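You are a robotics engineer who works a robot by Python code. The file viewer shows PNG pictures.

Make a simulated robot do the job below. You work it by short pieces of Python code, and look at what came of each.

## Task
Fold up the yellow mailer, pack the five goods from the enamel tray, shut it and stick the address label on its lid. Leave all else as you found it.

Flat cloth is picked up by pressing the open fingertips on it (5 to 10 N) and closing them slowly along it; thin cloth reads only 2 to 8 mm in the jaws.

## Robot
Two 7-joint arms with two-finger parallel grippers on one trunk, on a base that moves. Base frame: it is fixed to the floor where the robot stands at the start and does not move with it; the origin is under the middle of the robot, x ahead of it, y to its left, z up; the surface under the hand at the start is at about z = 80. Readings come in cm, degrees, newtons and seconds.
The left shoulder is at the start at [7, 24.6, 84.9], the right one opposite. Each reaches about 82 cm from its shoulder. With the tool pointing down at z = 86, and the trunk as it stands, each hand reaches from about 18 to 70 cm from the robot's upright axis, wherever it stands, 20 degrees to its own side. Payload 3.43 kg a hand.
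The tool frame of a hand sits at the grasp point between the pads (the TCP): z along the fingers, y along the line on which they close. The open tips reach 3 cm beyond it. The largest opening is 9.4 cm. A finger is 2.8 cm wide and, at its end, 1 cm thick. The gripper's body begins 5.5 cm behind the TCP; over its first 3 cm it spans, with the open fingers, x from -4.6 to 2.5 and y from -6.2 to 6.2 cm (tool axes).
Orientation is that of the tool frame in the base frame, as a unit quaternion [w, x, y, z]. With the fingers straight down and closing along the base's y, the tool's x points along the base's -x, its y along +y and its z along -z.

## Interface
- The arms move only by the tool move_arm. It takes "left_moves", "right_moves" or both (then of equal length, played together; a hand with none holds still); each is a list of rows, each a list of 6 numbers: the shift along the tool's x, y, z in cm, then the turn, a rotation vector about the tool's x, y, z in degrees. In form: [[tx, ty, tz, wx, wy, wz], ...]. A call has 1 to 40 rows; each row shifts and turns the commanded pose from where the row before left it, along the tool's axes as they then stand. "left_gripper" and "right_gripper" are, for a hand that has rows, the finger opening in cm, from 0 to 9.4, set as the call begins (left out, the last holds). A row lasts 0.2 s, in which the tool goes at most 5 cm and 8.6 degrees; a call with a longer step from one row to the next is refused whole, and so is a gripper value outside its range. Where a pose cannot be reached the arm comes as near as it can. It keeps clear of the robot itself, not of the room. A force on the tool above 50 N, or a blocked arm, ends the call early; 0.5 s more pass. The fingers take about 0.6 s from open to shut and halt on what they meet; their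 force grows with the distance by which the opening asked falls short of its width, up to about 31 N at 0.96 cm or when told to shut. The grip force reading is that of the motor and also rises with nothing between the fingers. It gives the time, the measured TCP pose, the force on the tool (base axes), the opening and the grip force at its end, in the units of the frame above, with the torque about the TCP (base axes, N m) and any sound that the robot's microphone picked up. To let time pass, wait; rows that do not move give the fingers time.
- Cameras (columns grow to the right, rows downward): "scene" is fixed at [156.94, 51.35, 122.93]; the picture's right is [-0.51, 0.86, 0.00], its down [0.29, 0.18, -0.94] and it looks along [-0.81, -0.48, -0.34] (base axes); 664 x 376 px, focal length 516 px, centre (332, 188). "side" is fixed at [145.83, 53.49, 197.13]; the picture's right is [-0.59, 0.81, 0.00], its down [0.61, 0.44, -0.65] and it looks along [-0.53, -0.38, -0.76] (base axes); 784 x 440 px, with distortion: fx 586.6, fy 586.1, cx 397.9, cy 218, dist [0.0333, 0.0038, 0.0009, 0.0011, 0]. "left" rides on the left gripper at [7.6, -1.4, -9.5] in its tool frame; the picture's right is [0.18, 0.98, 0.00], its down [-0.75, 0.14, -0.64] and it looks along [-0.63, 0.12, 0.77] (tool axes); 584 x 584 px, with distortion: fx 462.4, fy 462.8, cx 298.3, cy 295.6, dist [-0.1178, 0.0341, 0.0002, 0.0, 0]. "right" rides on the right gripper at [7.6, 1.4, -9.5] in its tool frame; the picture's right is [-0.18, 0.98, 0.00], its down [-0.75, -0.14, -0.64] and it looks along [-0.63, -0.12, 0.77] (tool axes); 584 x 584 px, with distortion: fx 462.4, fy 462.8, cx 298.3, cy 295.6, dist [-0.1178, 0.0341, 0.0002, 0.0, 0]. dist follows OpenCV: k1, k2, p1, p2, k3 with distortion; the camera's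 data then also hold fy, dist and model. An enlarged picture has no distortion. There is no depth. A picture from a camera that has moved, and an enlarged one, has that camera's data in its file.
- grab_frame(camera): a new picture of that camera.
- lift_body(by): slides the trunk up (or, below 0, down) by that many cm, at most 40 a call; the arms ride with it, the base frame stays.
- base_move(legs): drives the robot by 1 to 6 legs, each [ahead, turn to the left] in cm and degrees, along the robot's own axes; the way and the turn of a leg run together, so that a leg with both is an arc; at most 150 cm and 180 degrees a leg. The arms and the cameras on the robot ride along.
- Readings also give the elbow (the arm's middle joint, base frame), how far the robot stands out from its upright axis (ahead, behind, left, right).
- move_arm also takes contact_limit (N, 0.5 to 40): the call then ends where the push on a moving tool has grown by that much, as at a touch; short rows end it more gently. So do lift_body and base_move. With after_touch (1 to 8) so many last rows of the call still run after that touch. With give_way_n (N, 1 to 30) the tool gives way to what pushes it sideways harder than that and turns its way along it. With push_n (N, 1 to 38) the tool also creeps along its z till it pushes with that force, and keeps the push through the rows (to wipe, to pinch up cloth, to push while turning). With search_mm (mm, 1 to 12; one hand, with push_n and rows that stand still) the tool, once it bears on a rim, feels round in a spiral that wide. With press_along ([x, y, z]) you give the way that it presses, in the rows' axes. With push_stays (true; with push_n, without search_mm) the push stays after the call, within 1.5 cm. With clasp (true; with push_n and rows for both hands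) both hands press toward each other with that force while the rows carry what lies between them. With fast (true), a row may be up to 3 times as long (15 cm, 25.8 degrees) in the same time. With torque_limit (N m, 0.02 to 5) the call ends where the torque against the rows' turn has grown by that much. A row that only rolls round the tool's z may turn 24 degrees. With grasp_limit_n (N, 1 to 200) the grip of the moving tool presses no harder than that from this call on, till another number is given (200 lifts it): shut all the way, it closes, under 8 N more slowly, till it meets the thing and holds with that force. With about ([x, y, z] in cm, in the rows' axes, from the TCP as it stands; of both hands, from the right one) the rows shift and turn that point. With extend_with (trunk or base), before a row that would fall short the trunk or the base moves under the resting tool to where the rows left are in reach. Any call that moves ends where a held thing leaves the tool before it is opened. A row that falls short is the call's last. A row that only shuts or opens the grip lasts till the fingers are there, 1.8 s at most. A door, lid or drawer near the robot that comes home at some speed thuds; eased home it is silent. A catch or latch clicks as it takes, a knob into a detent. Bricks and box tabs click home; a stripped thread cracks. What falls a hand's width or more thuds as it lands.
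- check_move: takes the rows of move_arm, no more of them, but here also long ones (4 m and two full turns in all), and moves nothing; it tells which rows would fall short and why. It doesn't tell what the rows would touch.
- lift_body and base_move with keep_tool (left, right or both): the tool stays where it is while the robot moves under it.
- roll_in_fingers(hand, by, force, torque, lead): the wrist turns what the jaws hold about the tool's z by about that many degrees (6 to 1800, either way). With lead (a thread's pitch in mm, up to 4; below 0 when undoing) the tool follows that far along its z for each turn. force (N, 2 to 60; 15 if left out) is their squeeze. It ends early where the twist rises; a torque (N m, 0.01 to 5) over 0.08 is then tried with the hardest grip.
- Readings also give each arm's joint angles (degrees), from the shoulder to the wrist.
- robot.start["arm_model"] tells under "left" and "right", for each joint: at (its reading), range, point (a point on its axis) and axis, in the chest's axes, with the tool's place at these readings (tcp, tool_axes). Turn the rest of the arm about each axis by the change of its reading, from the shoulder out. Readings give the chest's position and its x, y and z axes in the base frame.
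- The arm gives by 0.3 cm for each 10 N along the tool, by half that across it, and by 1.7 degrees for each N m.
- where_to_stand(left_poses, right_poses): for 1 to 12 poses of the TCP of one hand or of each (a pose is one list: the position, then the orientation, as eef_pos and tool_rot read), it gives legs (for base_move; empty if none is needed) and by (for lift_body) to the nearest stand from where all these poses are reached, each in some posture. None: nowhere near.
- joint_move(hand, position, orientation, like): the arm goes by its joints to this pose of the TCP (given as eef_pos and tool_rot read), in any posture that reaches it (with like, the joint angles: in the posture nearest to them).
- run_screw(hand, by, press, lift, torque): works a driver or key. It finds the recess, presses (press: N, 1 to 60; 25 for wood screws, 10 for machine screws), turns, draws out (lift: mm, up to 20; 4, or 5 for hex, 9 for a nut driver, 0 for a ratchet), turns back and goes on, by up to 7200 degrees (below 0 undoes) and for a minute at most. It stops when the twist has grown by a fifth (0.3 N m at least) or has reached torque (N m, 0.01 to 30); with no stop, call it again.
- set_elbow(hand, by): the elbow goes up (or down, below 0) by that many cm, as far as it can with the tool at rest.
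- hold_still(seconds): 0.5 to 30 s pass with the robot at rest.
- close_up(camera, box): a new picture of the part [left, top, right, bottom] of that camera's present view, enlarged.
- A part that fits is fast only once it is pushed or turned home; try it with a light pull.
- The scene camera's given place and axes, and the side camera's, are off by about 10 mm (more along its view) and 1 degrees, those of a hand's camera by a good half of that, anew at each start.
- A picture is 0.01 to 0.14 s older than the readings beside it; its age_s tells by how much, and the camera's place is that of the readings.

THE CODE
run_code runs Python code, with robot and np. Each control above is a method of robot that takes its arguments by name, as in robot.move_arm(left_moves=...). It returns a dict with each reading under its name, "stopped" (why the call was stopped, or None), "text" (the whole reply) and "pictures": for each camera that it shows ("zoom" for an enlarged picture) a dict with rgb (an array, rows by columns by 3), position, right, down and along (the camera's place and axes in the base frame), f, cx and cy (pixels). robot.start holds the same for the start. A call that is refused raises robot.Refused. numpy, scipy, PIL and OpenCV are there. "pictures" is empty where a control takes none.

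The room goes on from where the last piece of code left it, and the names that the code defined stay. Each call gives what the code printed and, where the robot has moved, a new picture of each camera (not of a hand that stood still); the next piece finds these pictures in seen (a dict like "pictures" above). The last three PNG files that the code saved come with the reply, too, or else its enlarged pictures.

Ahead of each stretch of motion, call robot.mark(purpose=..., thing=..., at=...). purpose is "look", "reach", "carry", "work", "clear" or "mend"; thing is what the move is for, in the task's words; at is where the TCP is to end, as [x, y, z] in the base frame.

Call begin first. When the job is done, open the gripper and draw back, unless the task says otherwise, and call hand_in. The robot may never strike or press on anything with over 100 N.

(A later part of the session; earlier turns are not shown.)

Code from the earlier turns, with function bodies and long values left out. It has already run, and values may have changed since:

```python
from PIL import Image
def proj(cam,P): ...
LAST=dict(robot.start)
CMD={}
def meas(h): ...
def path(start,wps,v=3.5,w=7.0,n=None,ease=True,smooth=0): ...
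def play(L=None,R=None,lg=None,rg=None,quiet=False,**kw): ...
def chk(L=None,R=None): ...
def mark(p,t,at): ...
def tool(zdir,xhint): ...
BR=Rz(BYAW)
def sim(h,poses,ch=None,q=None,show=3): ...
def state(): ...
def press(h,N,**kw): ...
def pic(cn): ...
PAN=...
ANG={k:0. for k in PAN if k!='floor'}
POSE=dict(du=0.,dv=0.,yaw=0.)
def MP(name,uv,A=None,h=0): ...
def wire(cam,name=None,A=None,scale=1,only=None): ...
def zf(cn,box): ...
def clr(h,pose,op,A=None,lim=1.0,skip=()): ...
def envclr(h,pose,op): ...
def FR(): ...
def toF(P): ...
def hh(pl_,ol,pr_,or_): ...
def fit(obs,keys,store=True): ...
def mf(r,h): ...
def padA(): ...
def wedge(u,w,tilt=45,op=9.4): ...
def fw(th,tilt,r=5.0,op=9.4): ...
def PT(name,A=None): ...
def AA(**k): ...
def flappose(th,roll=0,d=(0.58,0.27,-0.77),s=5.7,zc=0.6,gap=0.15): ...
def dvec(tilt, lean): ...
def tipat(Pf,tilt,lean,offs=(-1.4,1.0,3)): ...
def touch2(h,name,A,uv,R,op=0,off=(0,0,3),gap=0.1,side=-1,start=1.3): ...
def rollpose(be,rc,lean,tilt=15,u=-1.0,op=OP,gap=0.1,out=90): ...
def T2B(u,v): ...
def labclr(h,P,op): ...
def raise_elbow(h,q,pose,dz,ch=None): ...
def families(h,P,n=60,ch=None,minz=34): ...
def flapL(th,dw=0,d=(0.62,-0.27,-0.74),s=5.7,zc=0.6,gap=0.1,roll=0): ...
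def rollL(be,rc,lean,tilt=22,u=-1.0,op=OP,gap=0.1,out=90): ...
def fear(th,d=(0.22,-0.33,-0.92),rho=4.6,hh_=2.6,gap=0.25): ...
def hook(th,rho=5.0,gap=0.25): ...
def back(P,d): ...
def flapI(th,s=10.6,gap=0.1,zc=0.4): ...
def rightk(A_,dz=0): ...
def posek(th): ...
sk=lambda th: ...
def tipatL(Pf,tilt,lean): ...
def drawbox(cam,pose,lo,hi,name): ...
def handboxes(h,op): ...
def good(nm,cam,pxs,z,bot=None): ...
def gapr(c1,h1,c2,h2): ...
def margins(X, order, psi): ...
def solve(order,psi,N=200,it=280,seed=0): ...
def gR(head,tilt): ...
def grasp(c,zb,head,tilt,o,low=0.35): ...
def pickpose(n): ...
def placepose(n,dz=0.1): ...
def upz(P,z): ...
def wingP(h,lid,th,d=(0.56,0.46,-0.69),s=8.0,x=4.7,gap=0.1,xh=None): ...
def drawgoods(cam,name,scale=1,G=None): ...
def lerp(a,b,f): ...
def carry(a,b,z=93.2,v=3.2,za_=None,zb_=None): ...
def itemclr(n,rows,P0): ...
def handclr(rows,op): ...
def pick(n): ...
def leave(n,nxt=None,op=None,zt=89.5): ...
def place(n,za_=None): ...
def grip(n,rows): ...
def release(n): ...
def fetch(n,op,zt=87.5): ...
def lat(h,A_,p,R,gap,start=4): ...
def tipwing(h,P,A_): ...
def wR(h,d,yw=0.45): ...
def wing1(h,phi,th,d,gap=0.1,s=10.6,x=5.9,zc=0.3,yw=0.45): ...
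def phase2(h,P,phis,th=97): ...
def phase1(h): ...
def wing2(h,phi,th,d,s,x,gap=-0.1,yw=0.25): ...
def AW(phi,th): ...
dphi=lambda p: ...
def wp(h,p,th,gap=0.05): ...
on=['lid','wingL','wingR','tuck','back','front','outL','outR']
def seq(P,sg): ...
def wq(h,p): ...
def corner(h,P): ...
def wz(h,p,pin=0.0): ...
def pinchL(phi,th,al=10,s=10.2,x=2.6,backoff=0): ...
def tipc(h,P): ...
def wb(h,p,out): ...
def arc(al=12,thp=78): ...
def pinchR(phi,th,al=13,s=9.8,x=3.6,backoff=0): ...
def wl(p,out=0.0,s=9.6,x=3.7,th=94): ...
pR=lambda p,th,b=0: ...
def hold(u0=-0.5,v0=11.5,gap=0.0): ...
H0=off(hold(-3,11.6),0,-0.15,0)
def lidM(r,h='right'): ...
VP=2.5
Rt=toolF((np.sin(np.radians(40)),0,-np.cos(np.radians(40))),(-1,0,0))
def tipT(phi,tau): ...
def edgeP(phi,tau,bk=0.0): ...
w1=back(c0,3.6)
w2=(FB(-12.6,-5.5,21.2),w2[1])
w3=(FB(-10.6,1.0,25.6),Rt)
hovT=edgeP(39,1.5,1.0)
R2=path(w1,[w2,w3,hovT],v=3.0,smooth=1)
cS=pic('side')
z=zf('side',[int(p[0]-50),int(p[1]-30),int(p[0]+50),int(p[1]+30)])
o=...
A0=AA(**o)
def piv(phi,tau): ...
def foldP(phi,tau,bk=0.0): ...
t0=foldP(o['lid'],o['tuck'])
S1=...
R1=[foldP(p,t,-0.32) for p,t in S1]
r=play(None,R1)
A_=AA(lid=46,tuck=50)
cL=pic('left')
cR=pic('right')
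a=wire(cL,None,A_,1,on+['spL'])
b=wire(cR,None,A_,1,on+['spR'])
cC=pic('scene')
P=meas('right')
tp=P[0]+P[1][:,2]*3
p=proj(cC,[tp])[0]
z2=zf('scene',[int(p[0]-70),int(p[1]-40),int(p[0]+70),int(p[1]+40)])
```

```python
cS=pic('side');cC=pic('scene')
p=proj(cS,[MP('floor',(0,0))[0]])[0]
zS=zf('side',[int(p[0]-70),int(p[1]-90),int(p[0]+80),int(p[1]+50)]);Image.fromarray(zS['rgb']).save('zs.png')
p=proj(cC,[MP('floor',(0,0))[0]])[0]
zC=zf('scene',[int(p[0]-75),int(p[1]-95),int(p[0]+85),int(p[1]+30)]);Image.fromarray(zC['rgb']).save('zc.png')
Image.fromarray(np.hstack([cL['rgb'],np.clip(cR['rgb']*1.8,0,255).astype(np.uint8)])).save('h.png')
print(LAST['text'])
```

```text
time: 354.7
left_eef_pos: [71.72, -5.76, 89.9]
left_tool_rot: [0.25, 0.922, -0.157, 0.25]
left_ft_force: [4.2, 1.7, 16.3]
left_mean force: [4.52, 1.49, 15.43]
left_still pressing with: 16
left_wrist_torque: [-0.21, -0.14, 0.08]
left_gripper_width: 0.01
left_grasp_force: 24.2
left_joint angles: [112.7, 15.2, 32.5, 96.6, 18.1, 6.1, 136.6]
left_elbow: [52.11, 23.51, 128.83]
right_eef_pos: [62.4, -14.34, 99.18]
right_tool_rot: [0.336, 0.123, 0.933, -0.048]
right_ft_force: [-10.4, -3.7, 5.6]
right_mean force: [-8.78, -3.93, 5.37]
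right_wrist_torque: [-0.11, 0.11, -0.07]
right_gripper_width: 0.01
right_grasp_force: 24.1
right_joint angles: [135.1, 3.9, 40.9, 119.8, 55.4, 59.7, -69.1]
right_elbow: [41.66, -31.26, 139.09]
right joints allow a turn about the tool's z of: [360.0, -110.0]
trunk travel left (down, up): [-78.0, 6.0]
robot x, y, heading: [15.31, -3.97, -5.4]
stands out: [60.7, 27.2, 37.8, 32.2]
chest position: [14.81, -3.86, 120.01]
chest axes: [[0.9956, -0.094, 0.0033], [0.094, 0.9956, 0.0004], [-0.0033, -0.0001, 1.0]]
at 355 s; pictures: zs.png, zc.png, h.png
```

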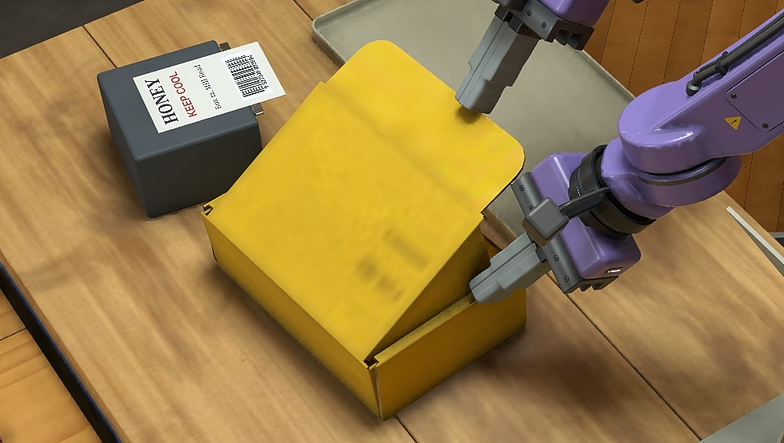

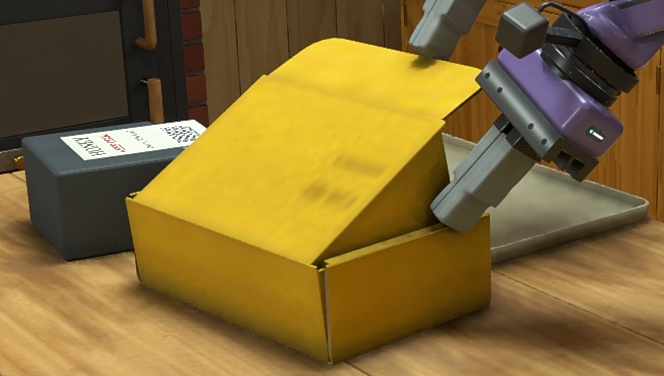

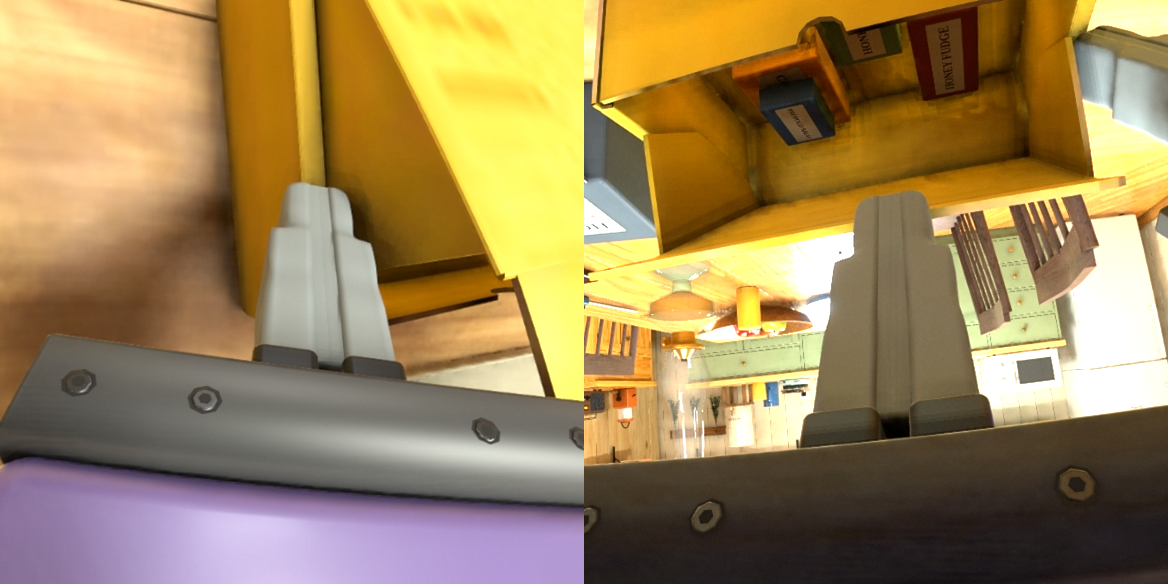

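```python
print(PAN['outL'][3],PAN['back'][3],PAN['front'][3])
oL=PAN['outL'][3]
W_=toF(MP('outL',oL));print(W_)
obs=[(zS,'lid',(28.55,10.2),(484,218)),(zS,'lid',(28.55,-10.2),(322,81)),(zS,'lid',(14.3,10.2),(364,362)),(zS,'tuck',(34.8,-7.7),(391,42)),(zS,'tuck',(34.8,7.7),(518,140)),
(zS,'outL',oL[2],(378,367)),(zS,'outL',oL[3],(385,416)),(zS,'outL',oL[0],(526,323)),
(zC,'lid',(28.55,10.2),(443,122)),(zC,'lid',(28.55,-10.2),(264,76)),(zC,'lid',(14.3,10.2),(311,264)),(zC,'tuck',(34.8,-7.7),(335,39)),(zC,'outL',oL[2],(327,267)),(zC,'outL',oL[3],(334,362)),(zC,'outL',oL[0],(491,303)),
(cL,'lid',(28.55,10.2),(503,278)),(cR,'wingR',(25.75,-16.25),(62,135)),(cR,'wingL',(25.75,16.25),(485,39))]
ANG.update(lid=55,tuck=10)
o=fit(obs,['du','dv','yaw','back','lid','tuck'],store=False);A_=AA(**o)
wire(zS,'zs.png',A_,1,on);wire(zC,'zc.png',A_,1,on)
a=wire(cL,None,A_,1,on+['spL']);b=wire(cR,None,A_,1,on+['spR']);Image.fromarray(np.hstack([a,b])).save('h.png')
P=meas('right');print(P[1].T@(MP('tuck',(34.8,VP),A_,h=-0.15)[0]-P[0]),clr('left',meas('left'),0,A_,1.5))
```

```text
[(-7.45, 11.25), (-7.45, 18.2), (7.45, 18.2), (7.45, 11.25)] [(7.3, -11), (14.3, -11), (14.3, 11), (7.3, 11)] [(-7.3, -11), (-14.1, -11), (-14.1, 11), (-7.3, 11)]
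[[-7.45 11.25  0.15]
 [-7.45 11.25  7.1 ]
 [ 7.45 11.25  7.1 ]
 [ 7.45 11.25  0.15]]
{'du': -7.24, 'dv': -9.88, 'yaw': -3.04, 'back': 84.04, 'lid': 66.54, 'tuck': 5.4} res [-1. -0. -3.  3. -1. -0. -0.  1. -1.  1. -0. -1.  0.  5.  0. -0.  2.  1. -2.  1.  0.  1.  3. -2.  1. -1. -0.  2. -1. -1.  3. -1. -4. -3.  3. -8.]
[0.04 0.04 3.07] {'tuck': ('body', 1.16), 'efL': ('fp0', 0.47), 'wingL': ('fp0', 0.21), 'outL': ('fp0', -0.01), 'spL': ('fp0', -0.01), 'inL': ('fp0', 0.17)}
at 355 s; pictures: zs.png, zc.png, h.png
```

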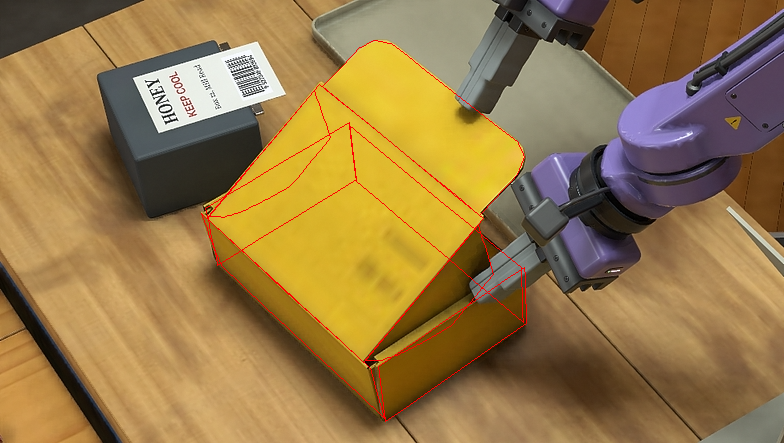

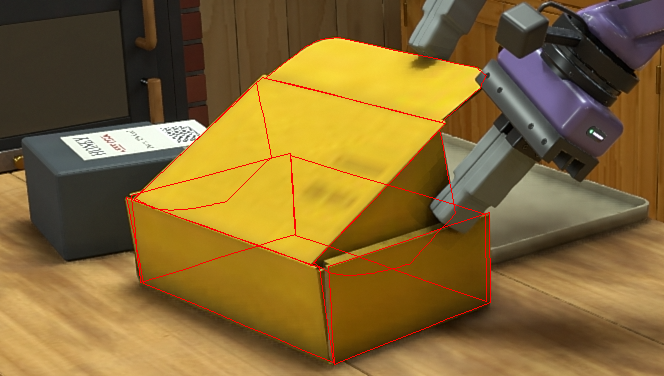

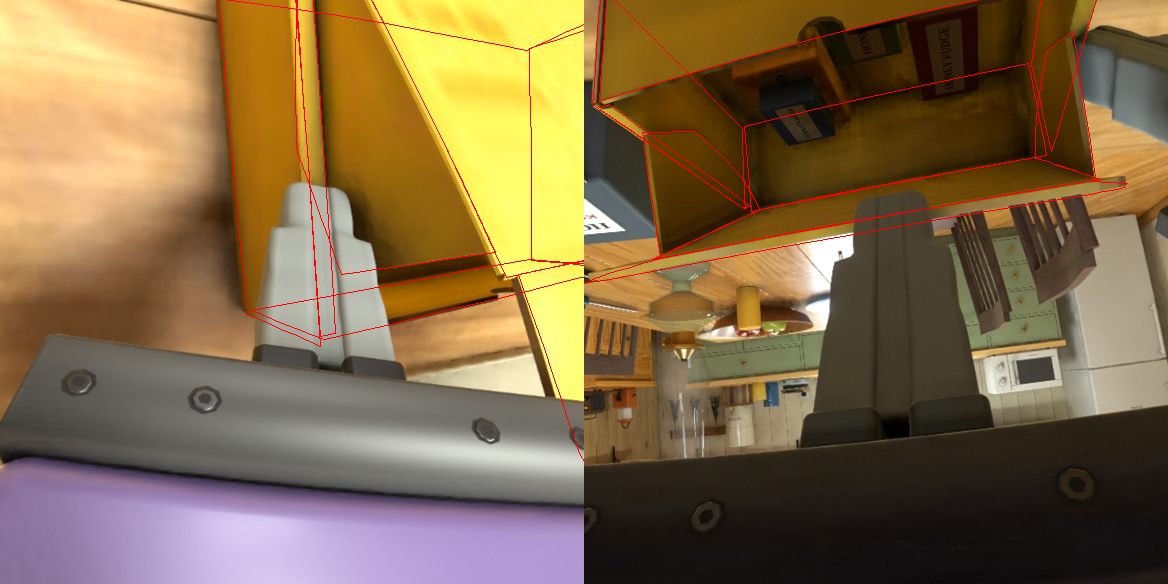

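```python
POSE.update(du=-7.24,dv=-9.88,yaw=-3.04)
c0=CMD['right']
def tipB(phi,back_=85.5,tau=3.5): return MP('tuck',(34.8,VP),AA(back=back_,lid=phi+90-back_,tuck=tau),h=-0.15)[0]
d0=c0[1].T@(MP('tuck',(34.8,VP),AA(back=84.04,lid=66.54,tuck=5.4),h=-0.15)[0]-c0[0]);print(d0)
def relP(phi,pre): return (tipB(phi)-Rt@np.array([0.15,d0[1]*0.7,3-pre]),Rt)
Rr=[relP(60.3,0.4),relP(58.5,0.3),relP(55.5,0.3),relP(52,0.3),relP(49,0.3),relP(47,0.2),relP(46,-0.2),relP(45.5,-0.9),relP(45.3,-1.7)]
print(toF(c0[0]),[np.round(toF(p[0]),1).tolist() for p in Rr])
mark('mend','tuck flap of the mailer',Rr[-1][0])
r=play(None,Rr)
print(mf(r,'right'),mf(r,'left'))
cL=pic('left');cR=pic('right');cS=pic('side');cC=pic('scene')
p=proj(cS,[MP('floor',(0,0))[0]])[0];zS=zf('side',[int(p[0]-70),int(p[1]-90),int(p[0]+80),int(p[1]+50)])
p=proj(cC,[MP('floor',(0,0))[0]])[0];zC=zf('scene',[int(p[0]-75),int(p[1]-115),int(p[0]+85),int(p[1]+30)])
A_=AA(back=88,lid=47,tuck=2.5)
wire(zS,'zs.png',A_,1,on);wire(zC,'zc.png',A_,1,on)
a=wire(cL,None,A_,1,on+['spL']);b=wire(cR,None,A_,1,on+['spR']);Image.fromarray(np.hstack([a,b])).save('h.png')
```

```text
[ 0.27 -0.3   2.42]
[-11.36   2.88  18.82] [[-11.6, 2.8, 19.2], [-11.4, 2.8, 19.8], [-10.8, 2.8, 20.7], [-10.1, 2.8, 21.7], [-9.4, 2.8, 22.6], [-9.0, 2.8, 23.2], [-9.0, 2.8, 23.7], [-9.3, 2.8, 24.4], [-9.8, 2.9, 25.1]]
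t=357.7 stop=None
 right p=[64.52, -14.56, 105.1] F=[0.1, -0.3, -0.5] T=[0.01, 0.01, -0.02] w=0.01 g=24.1
 right joints allow a turn about the tool's z of: [360.0, -90.0]
[ 0.16 -0.27 -0.5 ] [ 1.62  1.05 16.1 ]
at 358 s; pictures: scene, right, side, zs.png, zc.png, h.png
```

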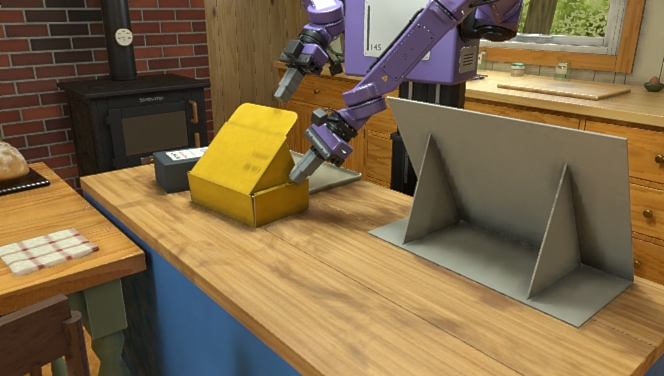

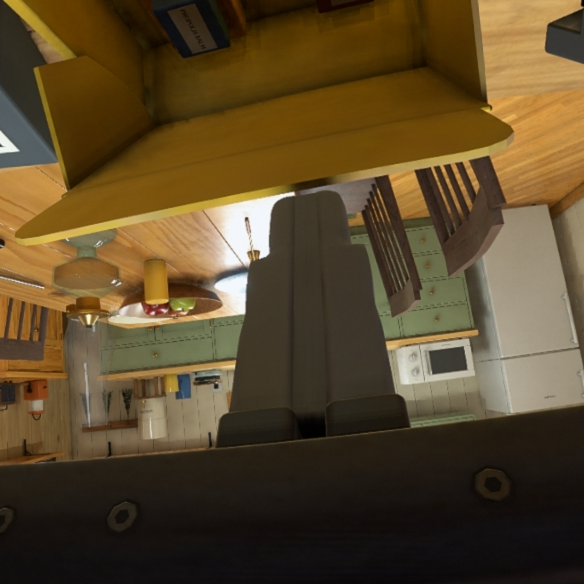

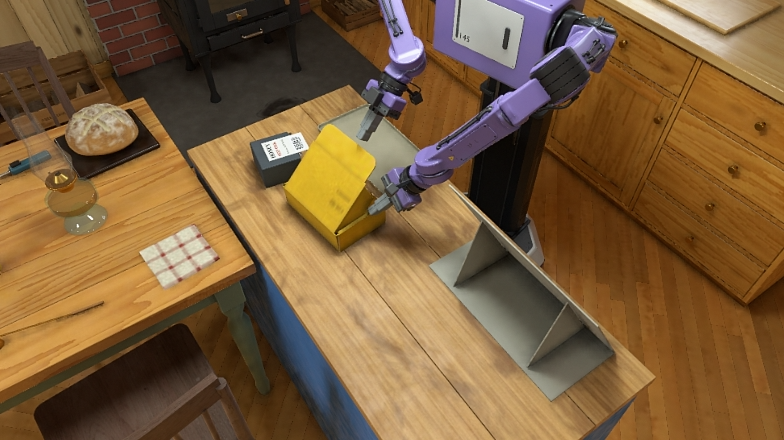

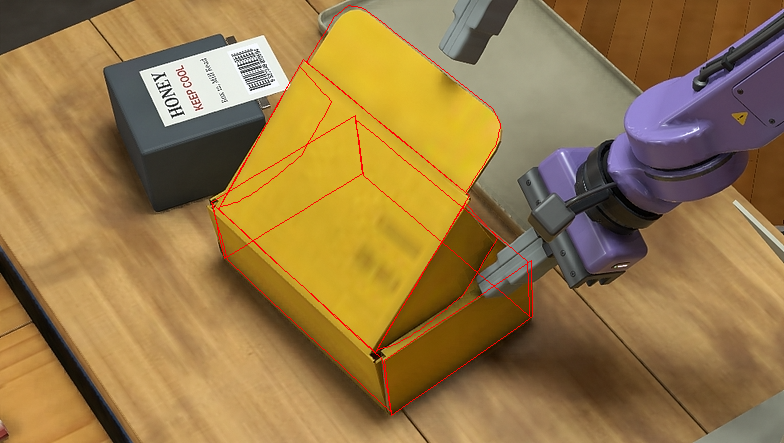

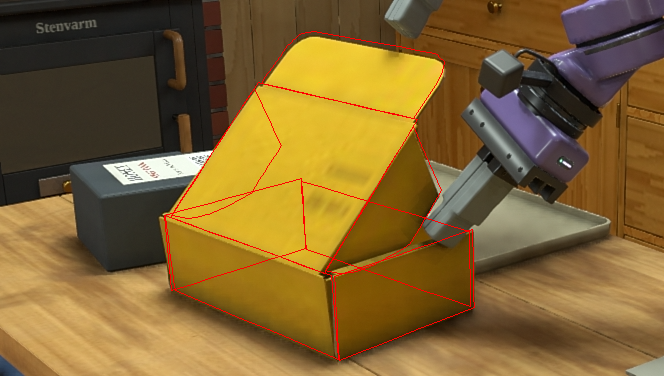

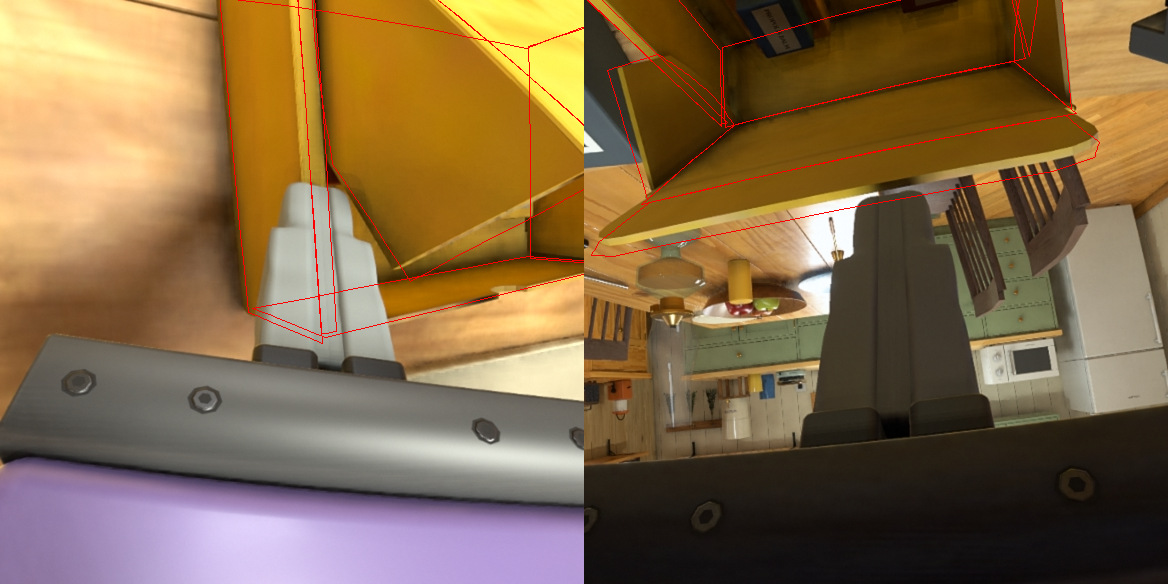

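```python
obs=[(zS,'lid',(28.55,10.2),(468,199)),(zS,'lid',(28.55,-10.2),(302,62)),(zS,'lid',(14.3,10.2),(371,352)),(zS,'outL',oL[2],(384,359)),(zS,'outL',oL[3],(392,411)),
(zC,'lid',(28.55,10.2),(413,126)),(zC,'lid',(28.55,-10.2),(254,86)),(zC,'lid',(14.3,10.2),(320,273)),(zC,'tuck',(34.8,-7.7),(312,37)),(zC,'outL',oL[3],(339,358)),(zC,'outL',oL[0],(473,306)),
(cL,'wingL',(25.75,16.25),(396,267)),(cR,'wingR',(25.75,-16.25),(36,68)),(cR,'tuck',(34.8,-7.7),(28,241)),(cR,'tuck',(34.2,9.15),(513,133)),(cR,'lid',(28.55,10.2),(490,108))]
ANG.update(lid=50,tuck=3,back=85)
o=fit(obs,['du','dv','yaw','back','lid','tuck']);A_=AA()
wire(zC,'zc.png',A_,1,on)
a=wire(cL,None,A_,1,on+['spL']);b=wire(cR,None,A_,1,on+['spR']);Image.fromarray(np.hstack([a,b])).save('h.png')
def pinT(bk_,phi,tau,vp=0.0,dep=2.6,b=0.0,sg=1):
    A=AA(back=bk_,lid=phi+90-bk_,tuck=tau);Rp,t=PT('tuck',A);W=BR@Rp
    R=tool(-W[:,0],sg*W[:,1]);return (MP('tuck',(34.8-dep,vp),A)[0]-R[:,2]*(3+b),R)
ph0=ANG['lid']-90+ANG['back'];print(ph0)
for vp in(-3,0):
    ps=[pinT(ANG['back'],ph0,ANG['tuck'],vp,b=4),pinT(ANG['back'],ph0,ANG['tuck'],vp)]+[pinT(90,41,t,vp) for t in(10,25,40,55,65,72,78)]
    print(vp);sim('right',path(CMD['right'],ps),show=4);print(chk(None,ps))
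    for P in ps: print('  ',toF(P[0]),hh(meas('left'),0,P,0.6),envclr('right',P,0.6))
```

```text
{'du': -7.22, 'dv': -9.81, 'yaw': -2.84, 'back': 83.91, 'lid': 52.86, 'tuck': 4.67} res [ 0.  1. -1.  2. -1.  4.  1.  1.  0.  4.  3. -2.  2.  0. -0.  2.  3.  1.  1.  3.  1.  1.  3.  0. -5. -0.  1. -3. -5.  4.  0. -0.]
46.769999999999996
-3
3 [140.  14.  43. 123.  54.  61. -53.] err 0.00 stand 21.7 elb [-39. -31.  60.] wr [-30.  -7.  39.] d 35.4
7 [136.  21.  43. 127.  40.  67. -24.] err 0.00 stand 24.0 elb [-38. -35.  59.] wr [-31. -10.  37.] d 33.2
11 [132.  26.  44. 131.  28.  76.   2.] err 0.00 stand 23.9 elb [-37. -37.  56.] wr [-33. -11.  36.] d 31.5
15 [125.  22.  40. 127.  10.  83.  18.] err 0.01 stand 23.2 elb [-35. -35.  54.] wr [-32. -12.  31.] d 33.2
19 [116.  -4.  24. 121. -21. 121.  31.] err 0.00 stand 23.4 elb [-32. -23.  50.] wr [-35. -11.  19.] d 35.9
23 [ 97. -22.   5.  98. -44. 163.  14.] err 1.99 stand 25.0 elb [-33. -15.  40.] wr [-32. -13.   7.] d 45.4
24 [ 94. -22.   0.  95. -40. 163.  16.] err 5.26 stand 27.7 elb [-33. -15.  39.] wr [-30. -15.   6.] d 46.6
every row is in reach
   [-10.67  -3.    23.51] ('cam', 11.5) tab 20.7(fm0) disp 19.2(fm0)
   [-7.54 -3.   21.02] ('cam', 8.6) tab 18.2(fm0) disp 16.5(fm0)
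   [-7.22 -3.   22.09] ('cam', 9.2) tab 19.3(fm0) disp 17.1(fm0)
   [-8.12 -3.   20.61] ('cam', 7.9) tab 18.3(fm0) disp 16.5(fm0)
   [-8.62 -3.   18.94] ('cam', 6.9) tab 14.9(body2) disp 15.9(fm0)
   [-8.66 -3.   17.21] ('cam', 6.6) tab 10.6(body2) disp 15.3(fm0)
   [-8.44 -3.   16.07] ('cam', 6.7) tab 6.3(wrist) disp 14.8(fm0)
   [-8.17 -3.   15.31] ('cam', 6.9) tab 3.1(wrist) disp 14.5(body)
   [-7.87 -3.   14.68] ('cam', 7.1) tab 0.6(wrist) disp 13.8(body)
0
3 [139.  13.  44. 122.  55.  62. -53.] err 0.00 stand 20.9 elb [-39. -31.  60.] wr [-30.  -7.  39.] d 35.9
7 [135.  18.  45. 125.  42.  68. -23.] err 0.00 stand 22.4 elb [-37. -33.  59.] wr [-31.  -8.  37.] d 34.2
11 [130.  21.  47. 128.  31.  77.   3.] err 0.00 stand 21.4 elb [-36. -35.  57.] wr [-32.  -8.  36.] d 33.1
15 [124.  16.  42. 124.  14.  84.  19.] err 0.01 stand 20.3 elb [-34. -32.  54.] wr [-31.  -9.  31.] d 34.8
19 [117. -10.  26. 118. -13. 118.  33.] err 0.00 stand 20.5 elb [-33. -20.  51.] wr [-35.  -8.  19.] d 37.4
23 [ 96. -22.   9.  95. -47. 163.   8.] err 1.59 stand 21.7 elb [-33. -15.  40.] wr [-32. -10.   7.] d 46.6
24 [ 94. -22.   4.  92. -44. 163.  10.] err 4.90 stand 24.5 elb [-33. -15.  39.] wr [-30. -12.   6.] d 47.8
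every row is in reach
   [-10.67   0.    23.51] ('cam', 8.8) tab 20.7(fm0) disp 21.2(fm0)
   [-7.54  0.   21.02] ('cam', 6.8) tab 18.2(fm0) disp 18.8(fm0)
   [-7.22 -0.   22.09] ('cam', 7.4) tab 19.3(fm0) disp 19.4(fm0)
   [-8.12  0.   20.61] ('cam', 5.9) tab 18.3(fm0) disp 18.8(fm0)
   [-8.62  0.   18.94] ('cam', 4.4) tab 14.9(body2) disp 18.3(fm0)
   [-8.66 -0.   17.21] ('cam', 4.6) tab 10.6(body2) disp 17.7(fm0)
   [-8.44  0.   16.07] ('cam', 4.9) tab 6.3(wrist) disp 17.4(fm0)
   [-8.17  0.   15.31] ('cam', 5.3) tab 3.1(wrist) disp 16.9(motor)
   [-7.87  0.   14.68] ('cam', 5.7) tab 0.6(wrist) disp 16.1(motor)
at 358 s; pictures: scene, side, zc.png, h.png
```

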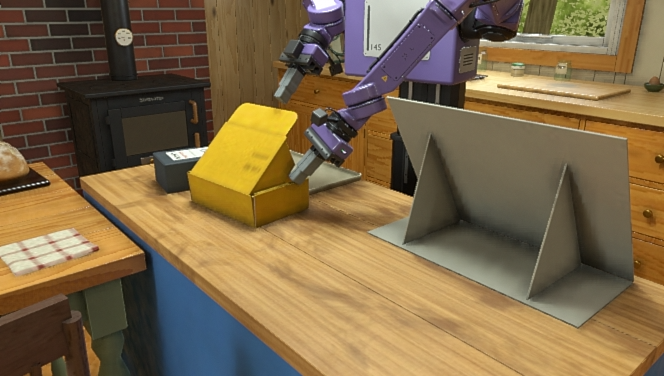

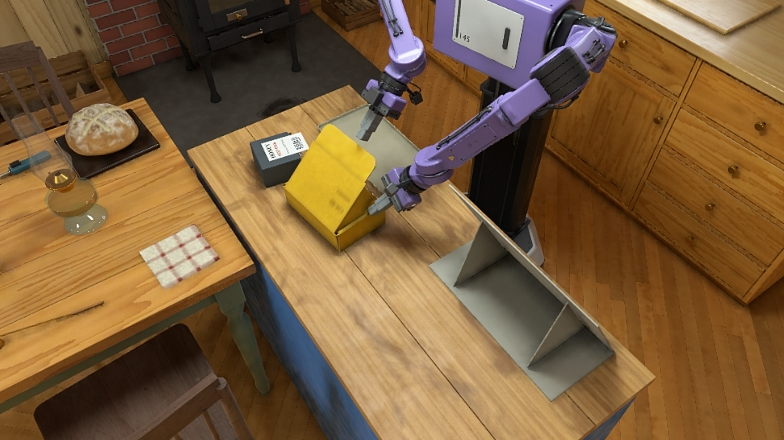

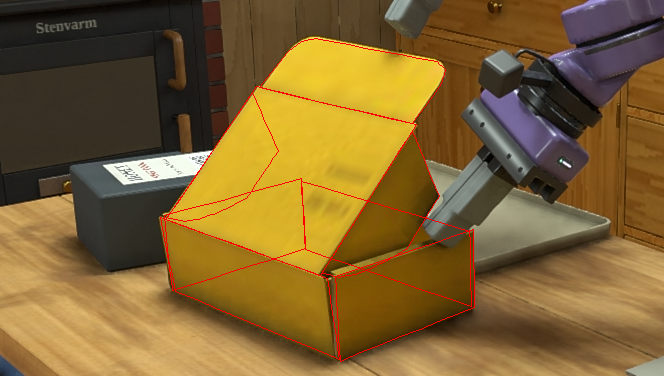

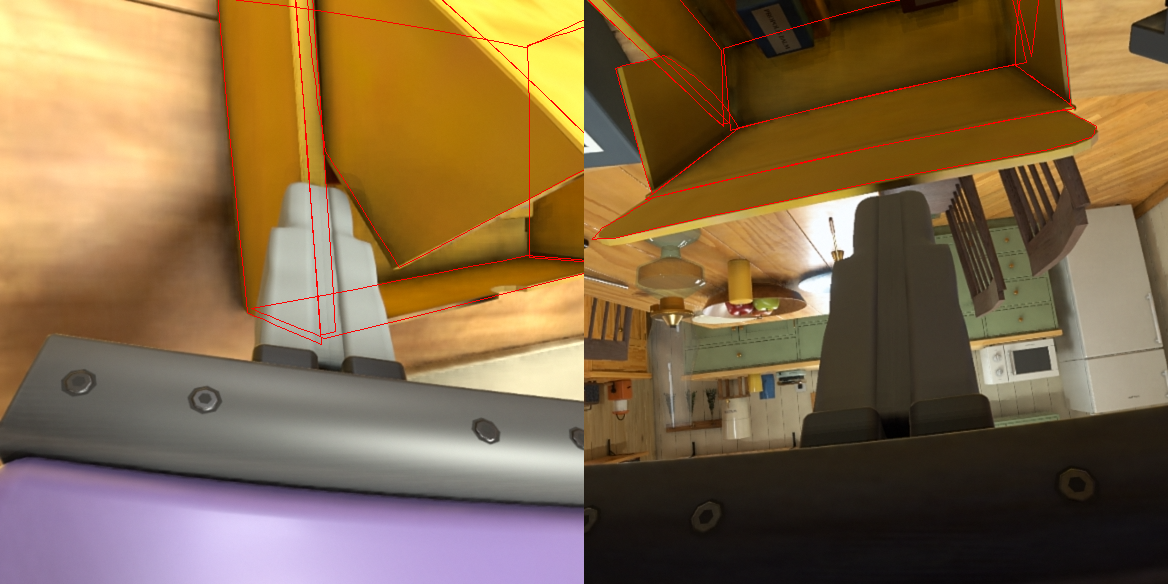

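```python
VQ=-1.0
hv=pinT(ANG['back'],ph0,ANG['tuck'],VQ,b=4.2);g=pinT(ANG['back'],ph0,ANG['tuck'],VQ)
R1=path(CMD['right'],[hv],w=8.3)
print([clr('right',P,3,AA(),1.2) for P in R1[::2]],chk(None,R1+[g]))
mark('reach','tuck flap of the mailer',g[0])
r=play(None,R1,rg=2.8)
cR=pic('right');wire(cR,'h.png',AA(),1,on);state()
```

```text
[{}, {}, {}, {}, {}, {}] every row is in reach
t=360.6 stop=None
 right p=[62.79, -18.16, 103.74] F=[-0.6, 0.3, -0.5] T=[0.01, 0.0, 0.0] w=2.78 g=0.0
 right joints allow a turn about the tool's z of: [270.0, -160.0]
left [113.  15.  32.  97.  18.   6. 137.] tcp [-11.06   3.38   9.85] elb [-35.  29.  49.] wr [-20.  13.  24.] stand 3.0 chest z 120.03
right [130.  24.  47. 130.  27.  80.  10.] tcp [-18.1  -10.37  23.74] elb [-36. -36.  56.] wr [-33. -10.  36.] stand 22.5 chest z 120.03
at 361 s; pictures: scene, right, side, h.png
```

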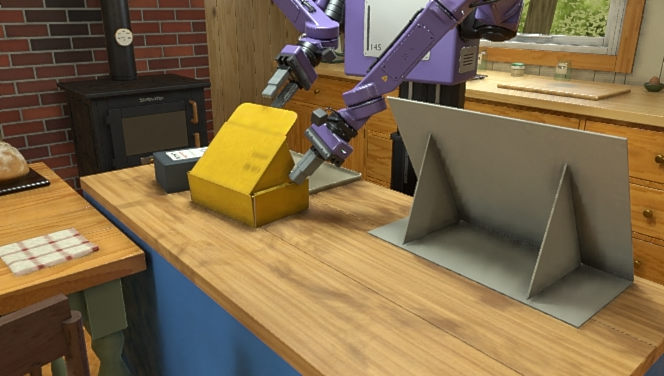

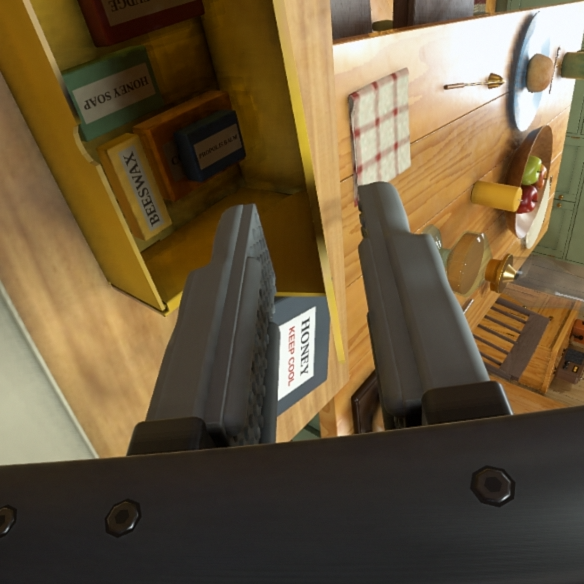

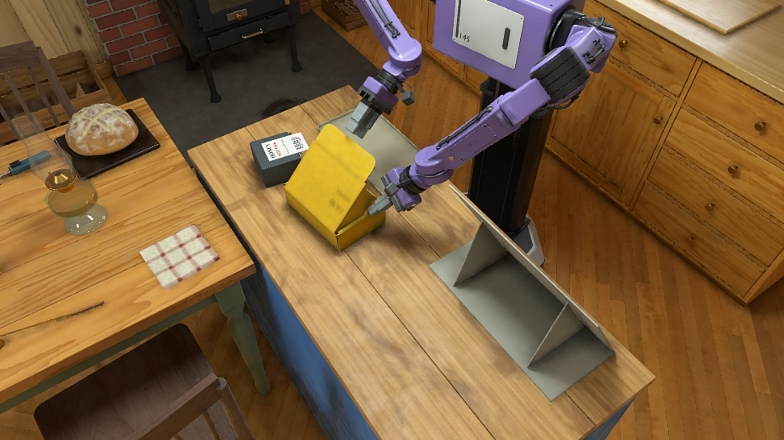

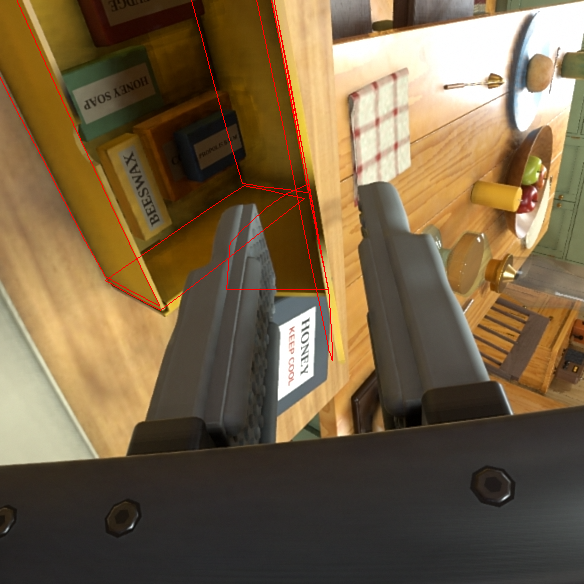

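```python
ANG['tuck']=2.2
g=pinT(ANG['back'],ph0,ANG['tuck'],VQ,dep=2.8)
r=play(None,path(CMD['right'],[g],v=1.5),quiet=True)
r=play(None,[g],rg=0);print(mf(r,'right'))
sq=[(84.5,46.5,4),(86,45.8,8),(88,44.8,14),(90,43.6,21),(90.7,42.6,28),(90.7,42,35),(90.7,42,39),(90.7,42,39),(90.7,42,39)]
R1=[pinT(b,p,t,VQ,dep=2.8) for b,p,t in sq]
print(chk(None,R1))
mark('work','tuck flap of the mailer',R1[-1][0])
r=play(None,R1)
print(mf(r,'right'),FR().T@np.array(r['right_wrist_torque']),toF(meas('right')[0])-toF(R1[-1][0]),mf(r,'left'));state()
cL=pic('left');cR=pic('right');cS=pic('side');cC=pic('scene')
p=proj(cC,[MP('floor',(0,0))[0]])[0];zC=zf('scene',[int(p[0]-75),int(p[1]-115),int(p[0]+125),int(p[1]+30)])
A_=AA(back=90,lid=42,tuck=39)
wire(zC,'zc.png',A_,1,on)
a=wire(cL,None,A_,1,on+['spL']);b=wire(cR,None,A_,1,on+['spR']);Image.fromarray(np.hstack([a,b])).save('h.png')
```

```text
t=362.5 stop=None
 right p=[66.41, -18.76, 101.01] F=[0.9, -0.2, 0.7] T=[0.14, -0.02, -0.07] w=0.63 g=31.7
 right joints allow a turn about the tool's z of: [260.0, -150.0]
[-0.22  0.15  0.26]
every row is in reach
t=364.5 stop=None
 right p=[64.83, -18.43, 98.86] F=[-0.1, -0.4, 0.0] T=[0.15, 0.38, -0.04] w=0.64 g=30.7
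 right joints allow a turn about the tool's z of: [200.0, -60.0]
[ 0.2  -1.03  0.09] [ 0.07  0.4  -0.04] [-0.09  0.04  0.11] [ 1.13  1.83 17.39]
left [113.  15.  32.  97.  18.   6. 137.] tcp [-11.06   3.36   9.85] elb [-35.  29.  49.] wr [-20.  12.  24.] stand 3.0 chest z 120.03
right [120.  -1.  30. 123. -11. 110.  31.] tcp [-16.04 -10.33  18.86] elb [-33. -24.  52.] wr [-35.  -9.  22.] stand 21.4 chest z 120.03
at 364 s; pictures: scene, right, side, zc.png, h.png
```

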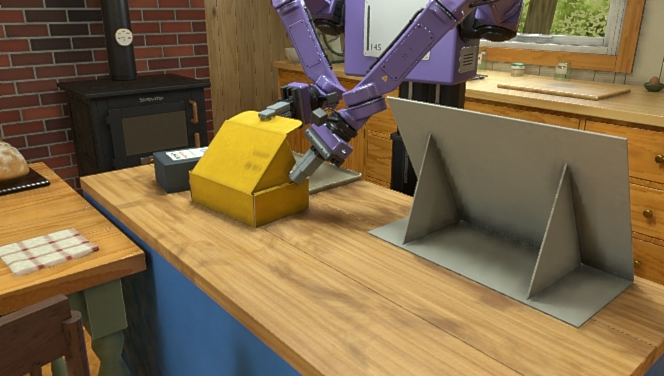

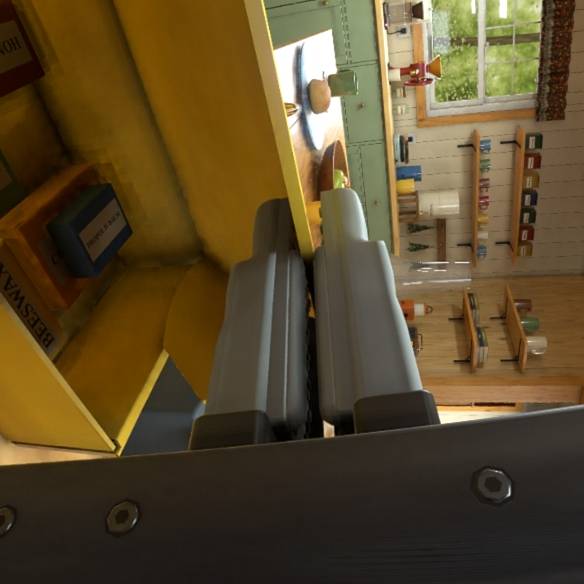

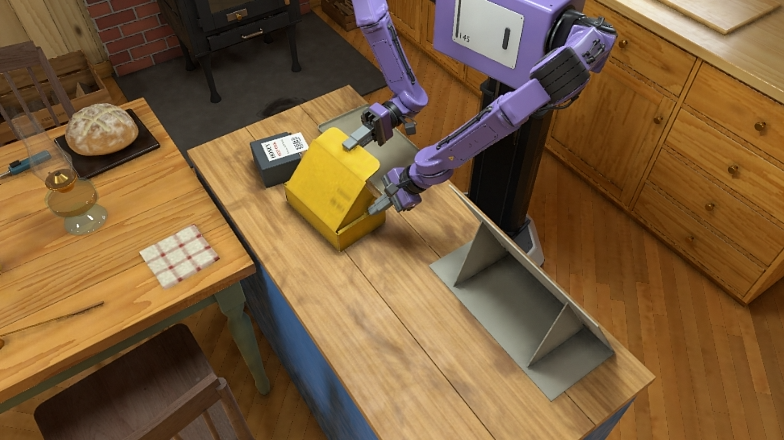

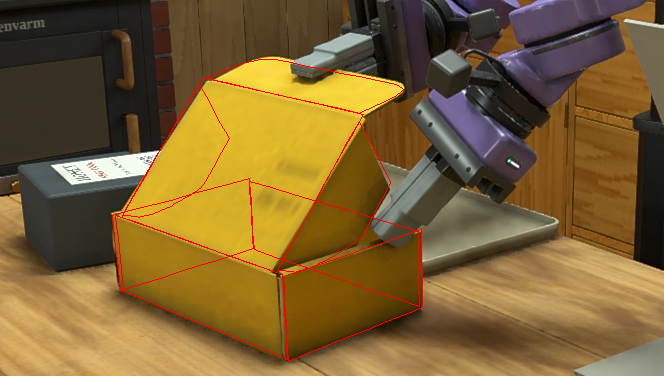

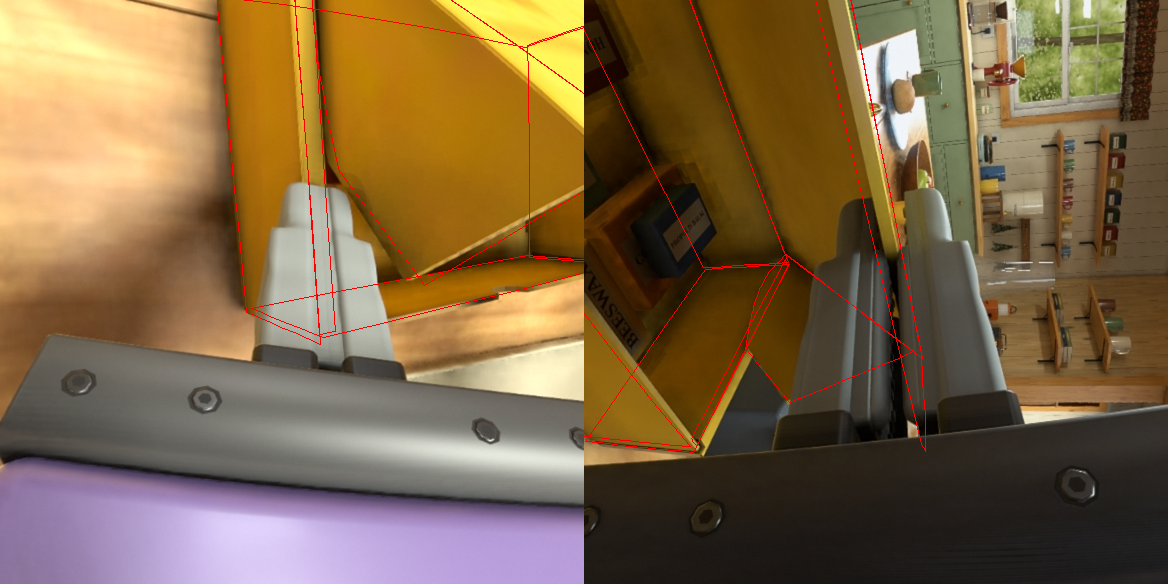

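```python
sq=[(91,42,42),(91.6,41.8,48),(92,41.6,54),(92,41.5,60),(92,41.5,64),(92,41.5,66),(92,41.5,66),(92,41.5,66)]
R1=[pinT(b,p,t,VQ,dep=2.8) for b,p,t in sq]
print(chk(None,R1),envclr('right',R1[-1],0.6),hh(meas('left'),0,R1[-1],0.6),clr('right',R1[-1],0.6,AA(back=90,lid=42,tuck=62),2,skip=('tuck',)));sim('right',R1)
mark('work','tuck flap of the mailer',R1[-1][0])
r=play(None,R1)
print(mf(r,'right'),FR().T@np.array(r['right_wrist_torque']),toF(meas('right')[0])-toF(R1[-1][0]),mf(r,'left'));state()
cL=pic('left');cR=pic('right');cS=pic('side');cC=pic('scene')
p=proj(cC,[MP('floor',(0,0))[0]])[0];zC=zf('scene',[int(p[0]-75),int(p[1]-115),int(p[0]+125),int(p[1]+30)])
A_=AA(back=90,lid=42,tuck=62)
wire(zC,'zc.png',A_,1,on)
a=wire(cL,None,A_,1,on+['spL']);b=wire(cR,None,A_,1,on+['spR']);Image.fromarray(np.hstack([a,b])).save('h.png')
```

```text
every row is in reach tab 5.5(wrist) disp 16.5(fm0) ('cam', 5.6) {}
2 [113. -17.  20. 114. -19. 130.  33.] err 0.00 stand 21.4 elb [-33. -17.  48.] wr [-35.  -9.  15.] d 39.0
5 [103. -22.  13. 104. -33. 149.  22.] err 0.02 stand 21.5 elb [-33. -15.  43.] wr [-34.  -9.  10.] d 43.1
7 [103. -22.  13. 104. -33. 149.  22.] err 0.02 stand 21.5 elb [-33. -15.  43.] wr [-34.  -9.  10.] d 43.1
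t=366.1 stop=None
 right p=[64.94, -18.54, 95.98] F=[-0.8, 1.5, 1.3] T=[-0.07, 0.19, -0.01] w=0.64 g=31.0
 right joints allow a turn about the tool's z of: [190.0, 0.0]
[-1.56  2.07  0.41] [-0.11  0.17 -0.01] [-0.12 -0.05  0.1 ] [ 1.    0.32 15.58]
left [113.  15.  32.  97.  18.   5. 137.] tcp [-11.07   3.36   9.85] elb [-35.  29.  49.] wr [-20.  12.  24.] stand 3.0 chest z 119.66
right [104. -22.  14. 106. -33. 149.  23.] tcp [-15.91 -10.43  15.98] elb [-33. -15.  44.] wr [-34. -10.  10.] stand 21.5 chest z 119.66
at 366 s; pictures: scene, right, side, zc.png, h.png
```

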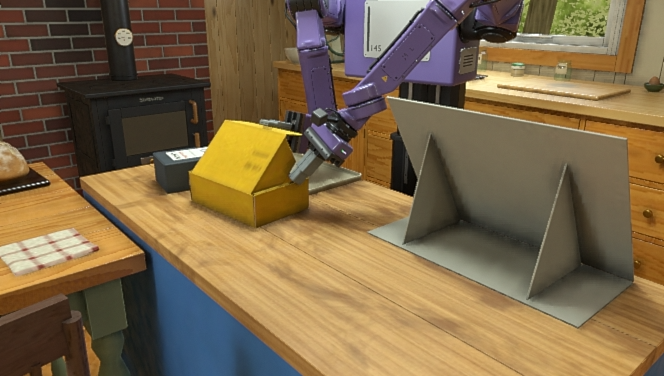

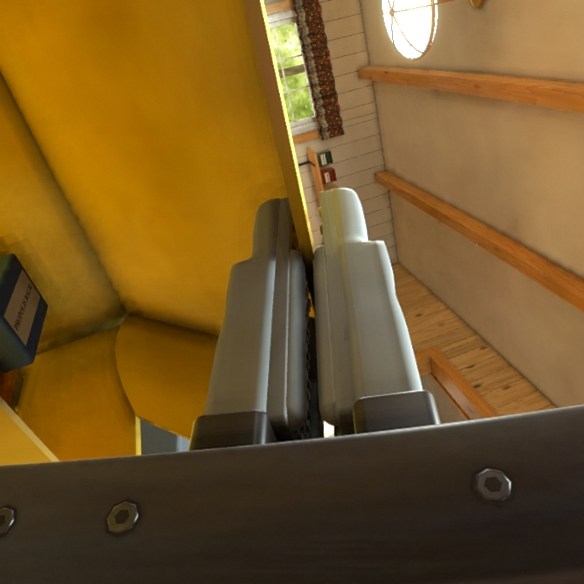

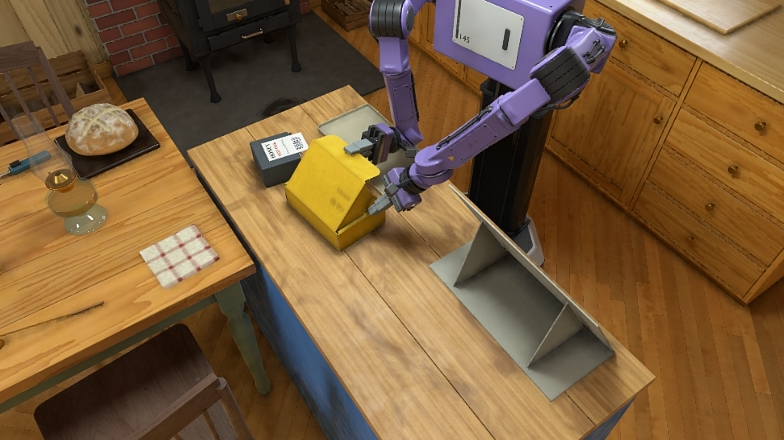

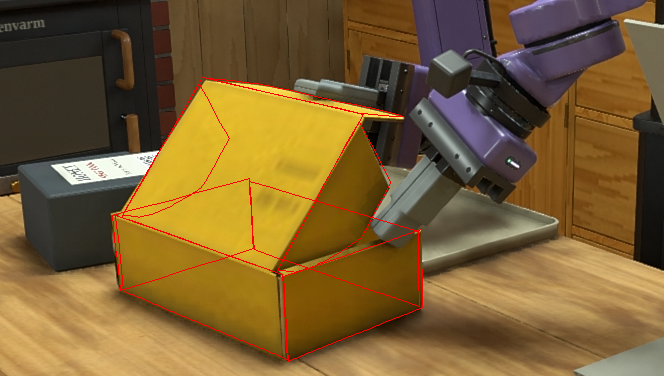

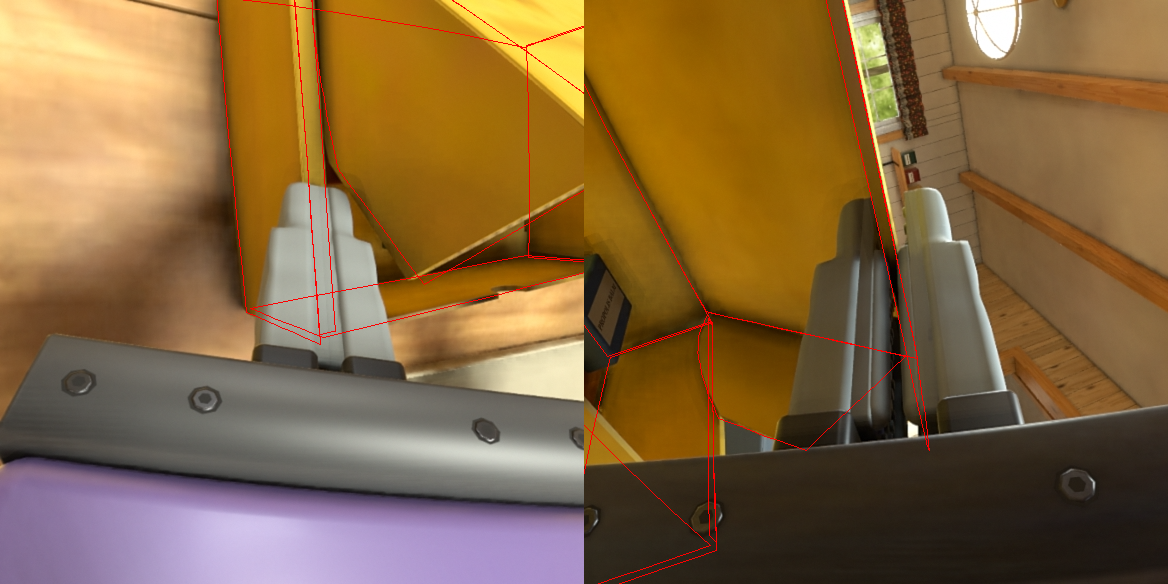

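```python
sq=[(91.5,41.8,63),(91,42.3,56),(90.5,43,48.5),(90,43.6,42),(90,44,39)]
R1=[pinT(b,p,t,VQ,dep=2.8) for b,p,t in sq]
mark('clear','tuck flap of the mailer',back(R1[-1],4.2)[0])
r=play(None,R1,quiet=True)
R2=[R1[-1],back(R1[-1],0.6),back(R1[-1],2.0),back(R1[-1],3.5),back(R1[-1],4.3)]
r=play(None,R2,rg=2.6)
cL=pic('left');cR=pic('right');cS=pic('side');cC=pic('scene')
p=proj(cC,[MP('floor',(0,0))[0]])[0];zC=zf('scene',[int(p[0]-75),int(p[1]-115),int(p[0]+125),int(p[1]+30)])
p=proj(cS,[MP('floor',(0,0))[0]])[0];zS=zf('side',[int(p[0]-70),int(p[1]-90),int(p[0]+80),int(p[1]+50)])
A_=AA(back=89,lid=45,tuck=38)
wire(zC,'zc.png',A_,1,on);wire(zS,'zs.png',A_,1,on)
a=wire(cL,None,A_,1,on+['spL']);b=wire(cR,None,A_,1,on+['spR']);Image.fromarray(np.hstack([a,b])).save('h.png')
```

```text
t=369.3 stop=None
 right p=[60.32, -17.66, 98.59] F=[0.2, -0.7, -0.4] T=[-0.03, -0.02, 0.0] w=2.66 g=0.0
 right joints allow a turn about the tool's z of: [200.0, -80.0]
at 369 s; pictures: scene, right, side, zc.png, zs.png, h.png
```

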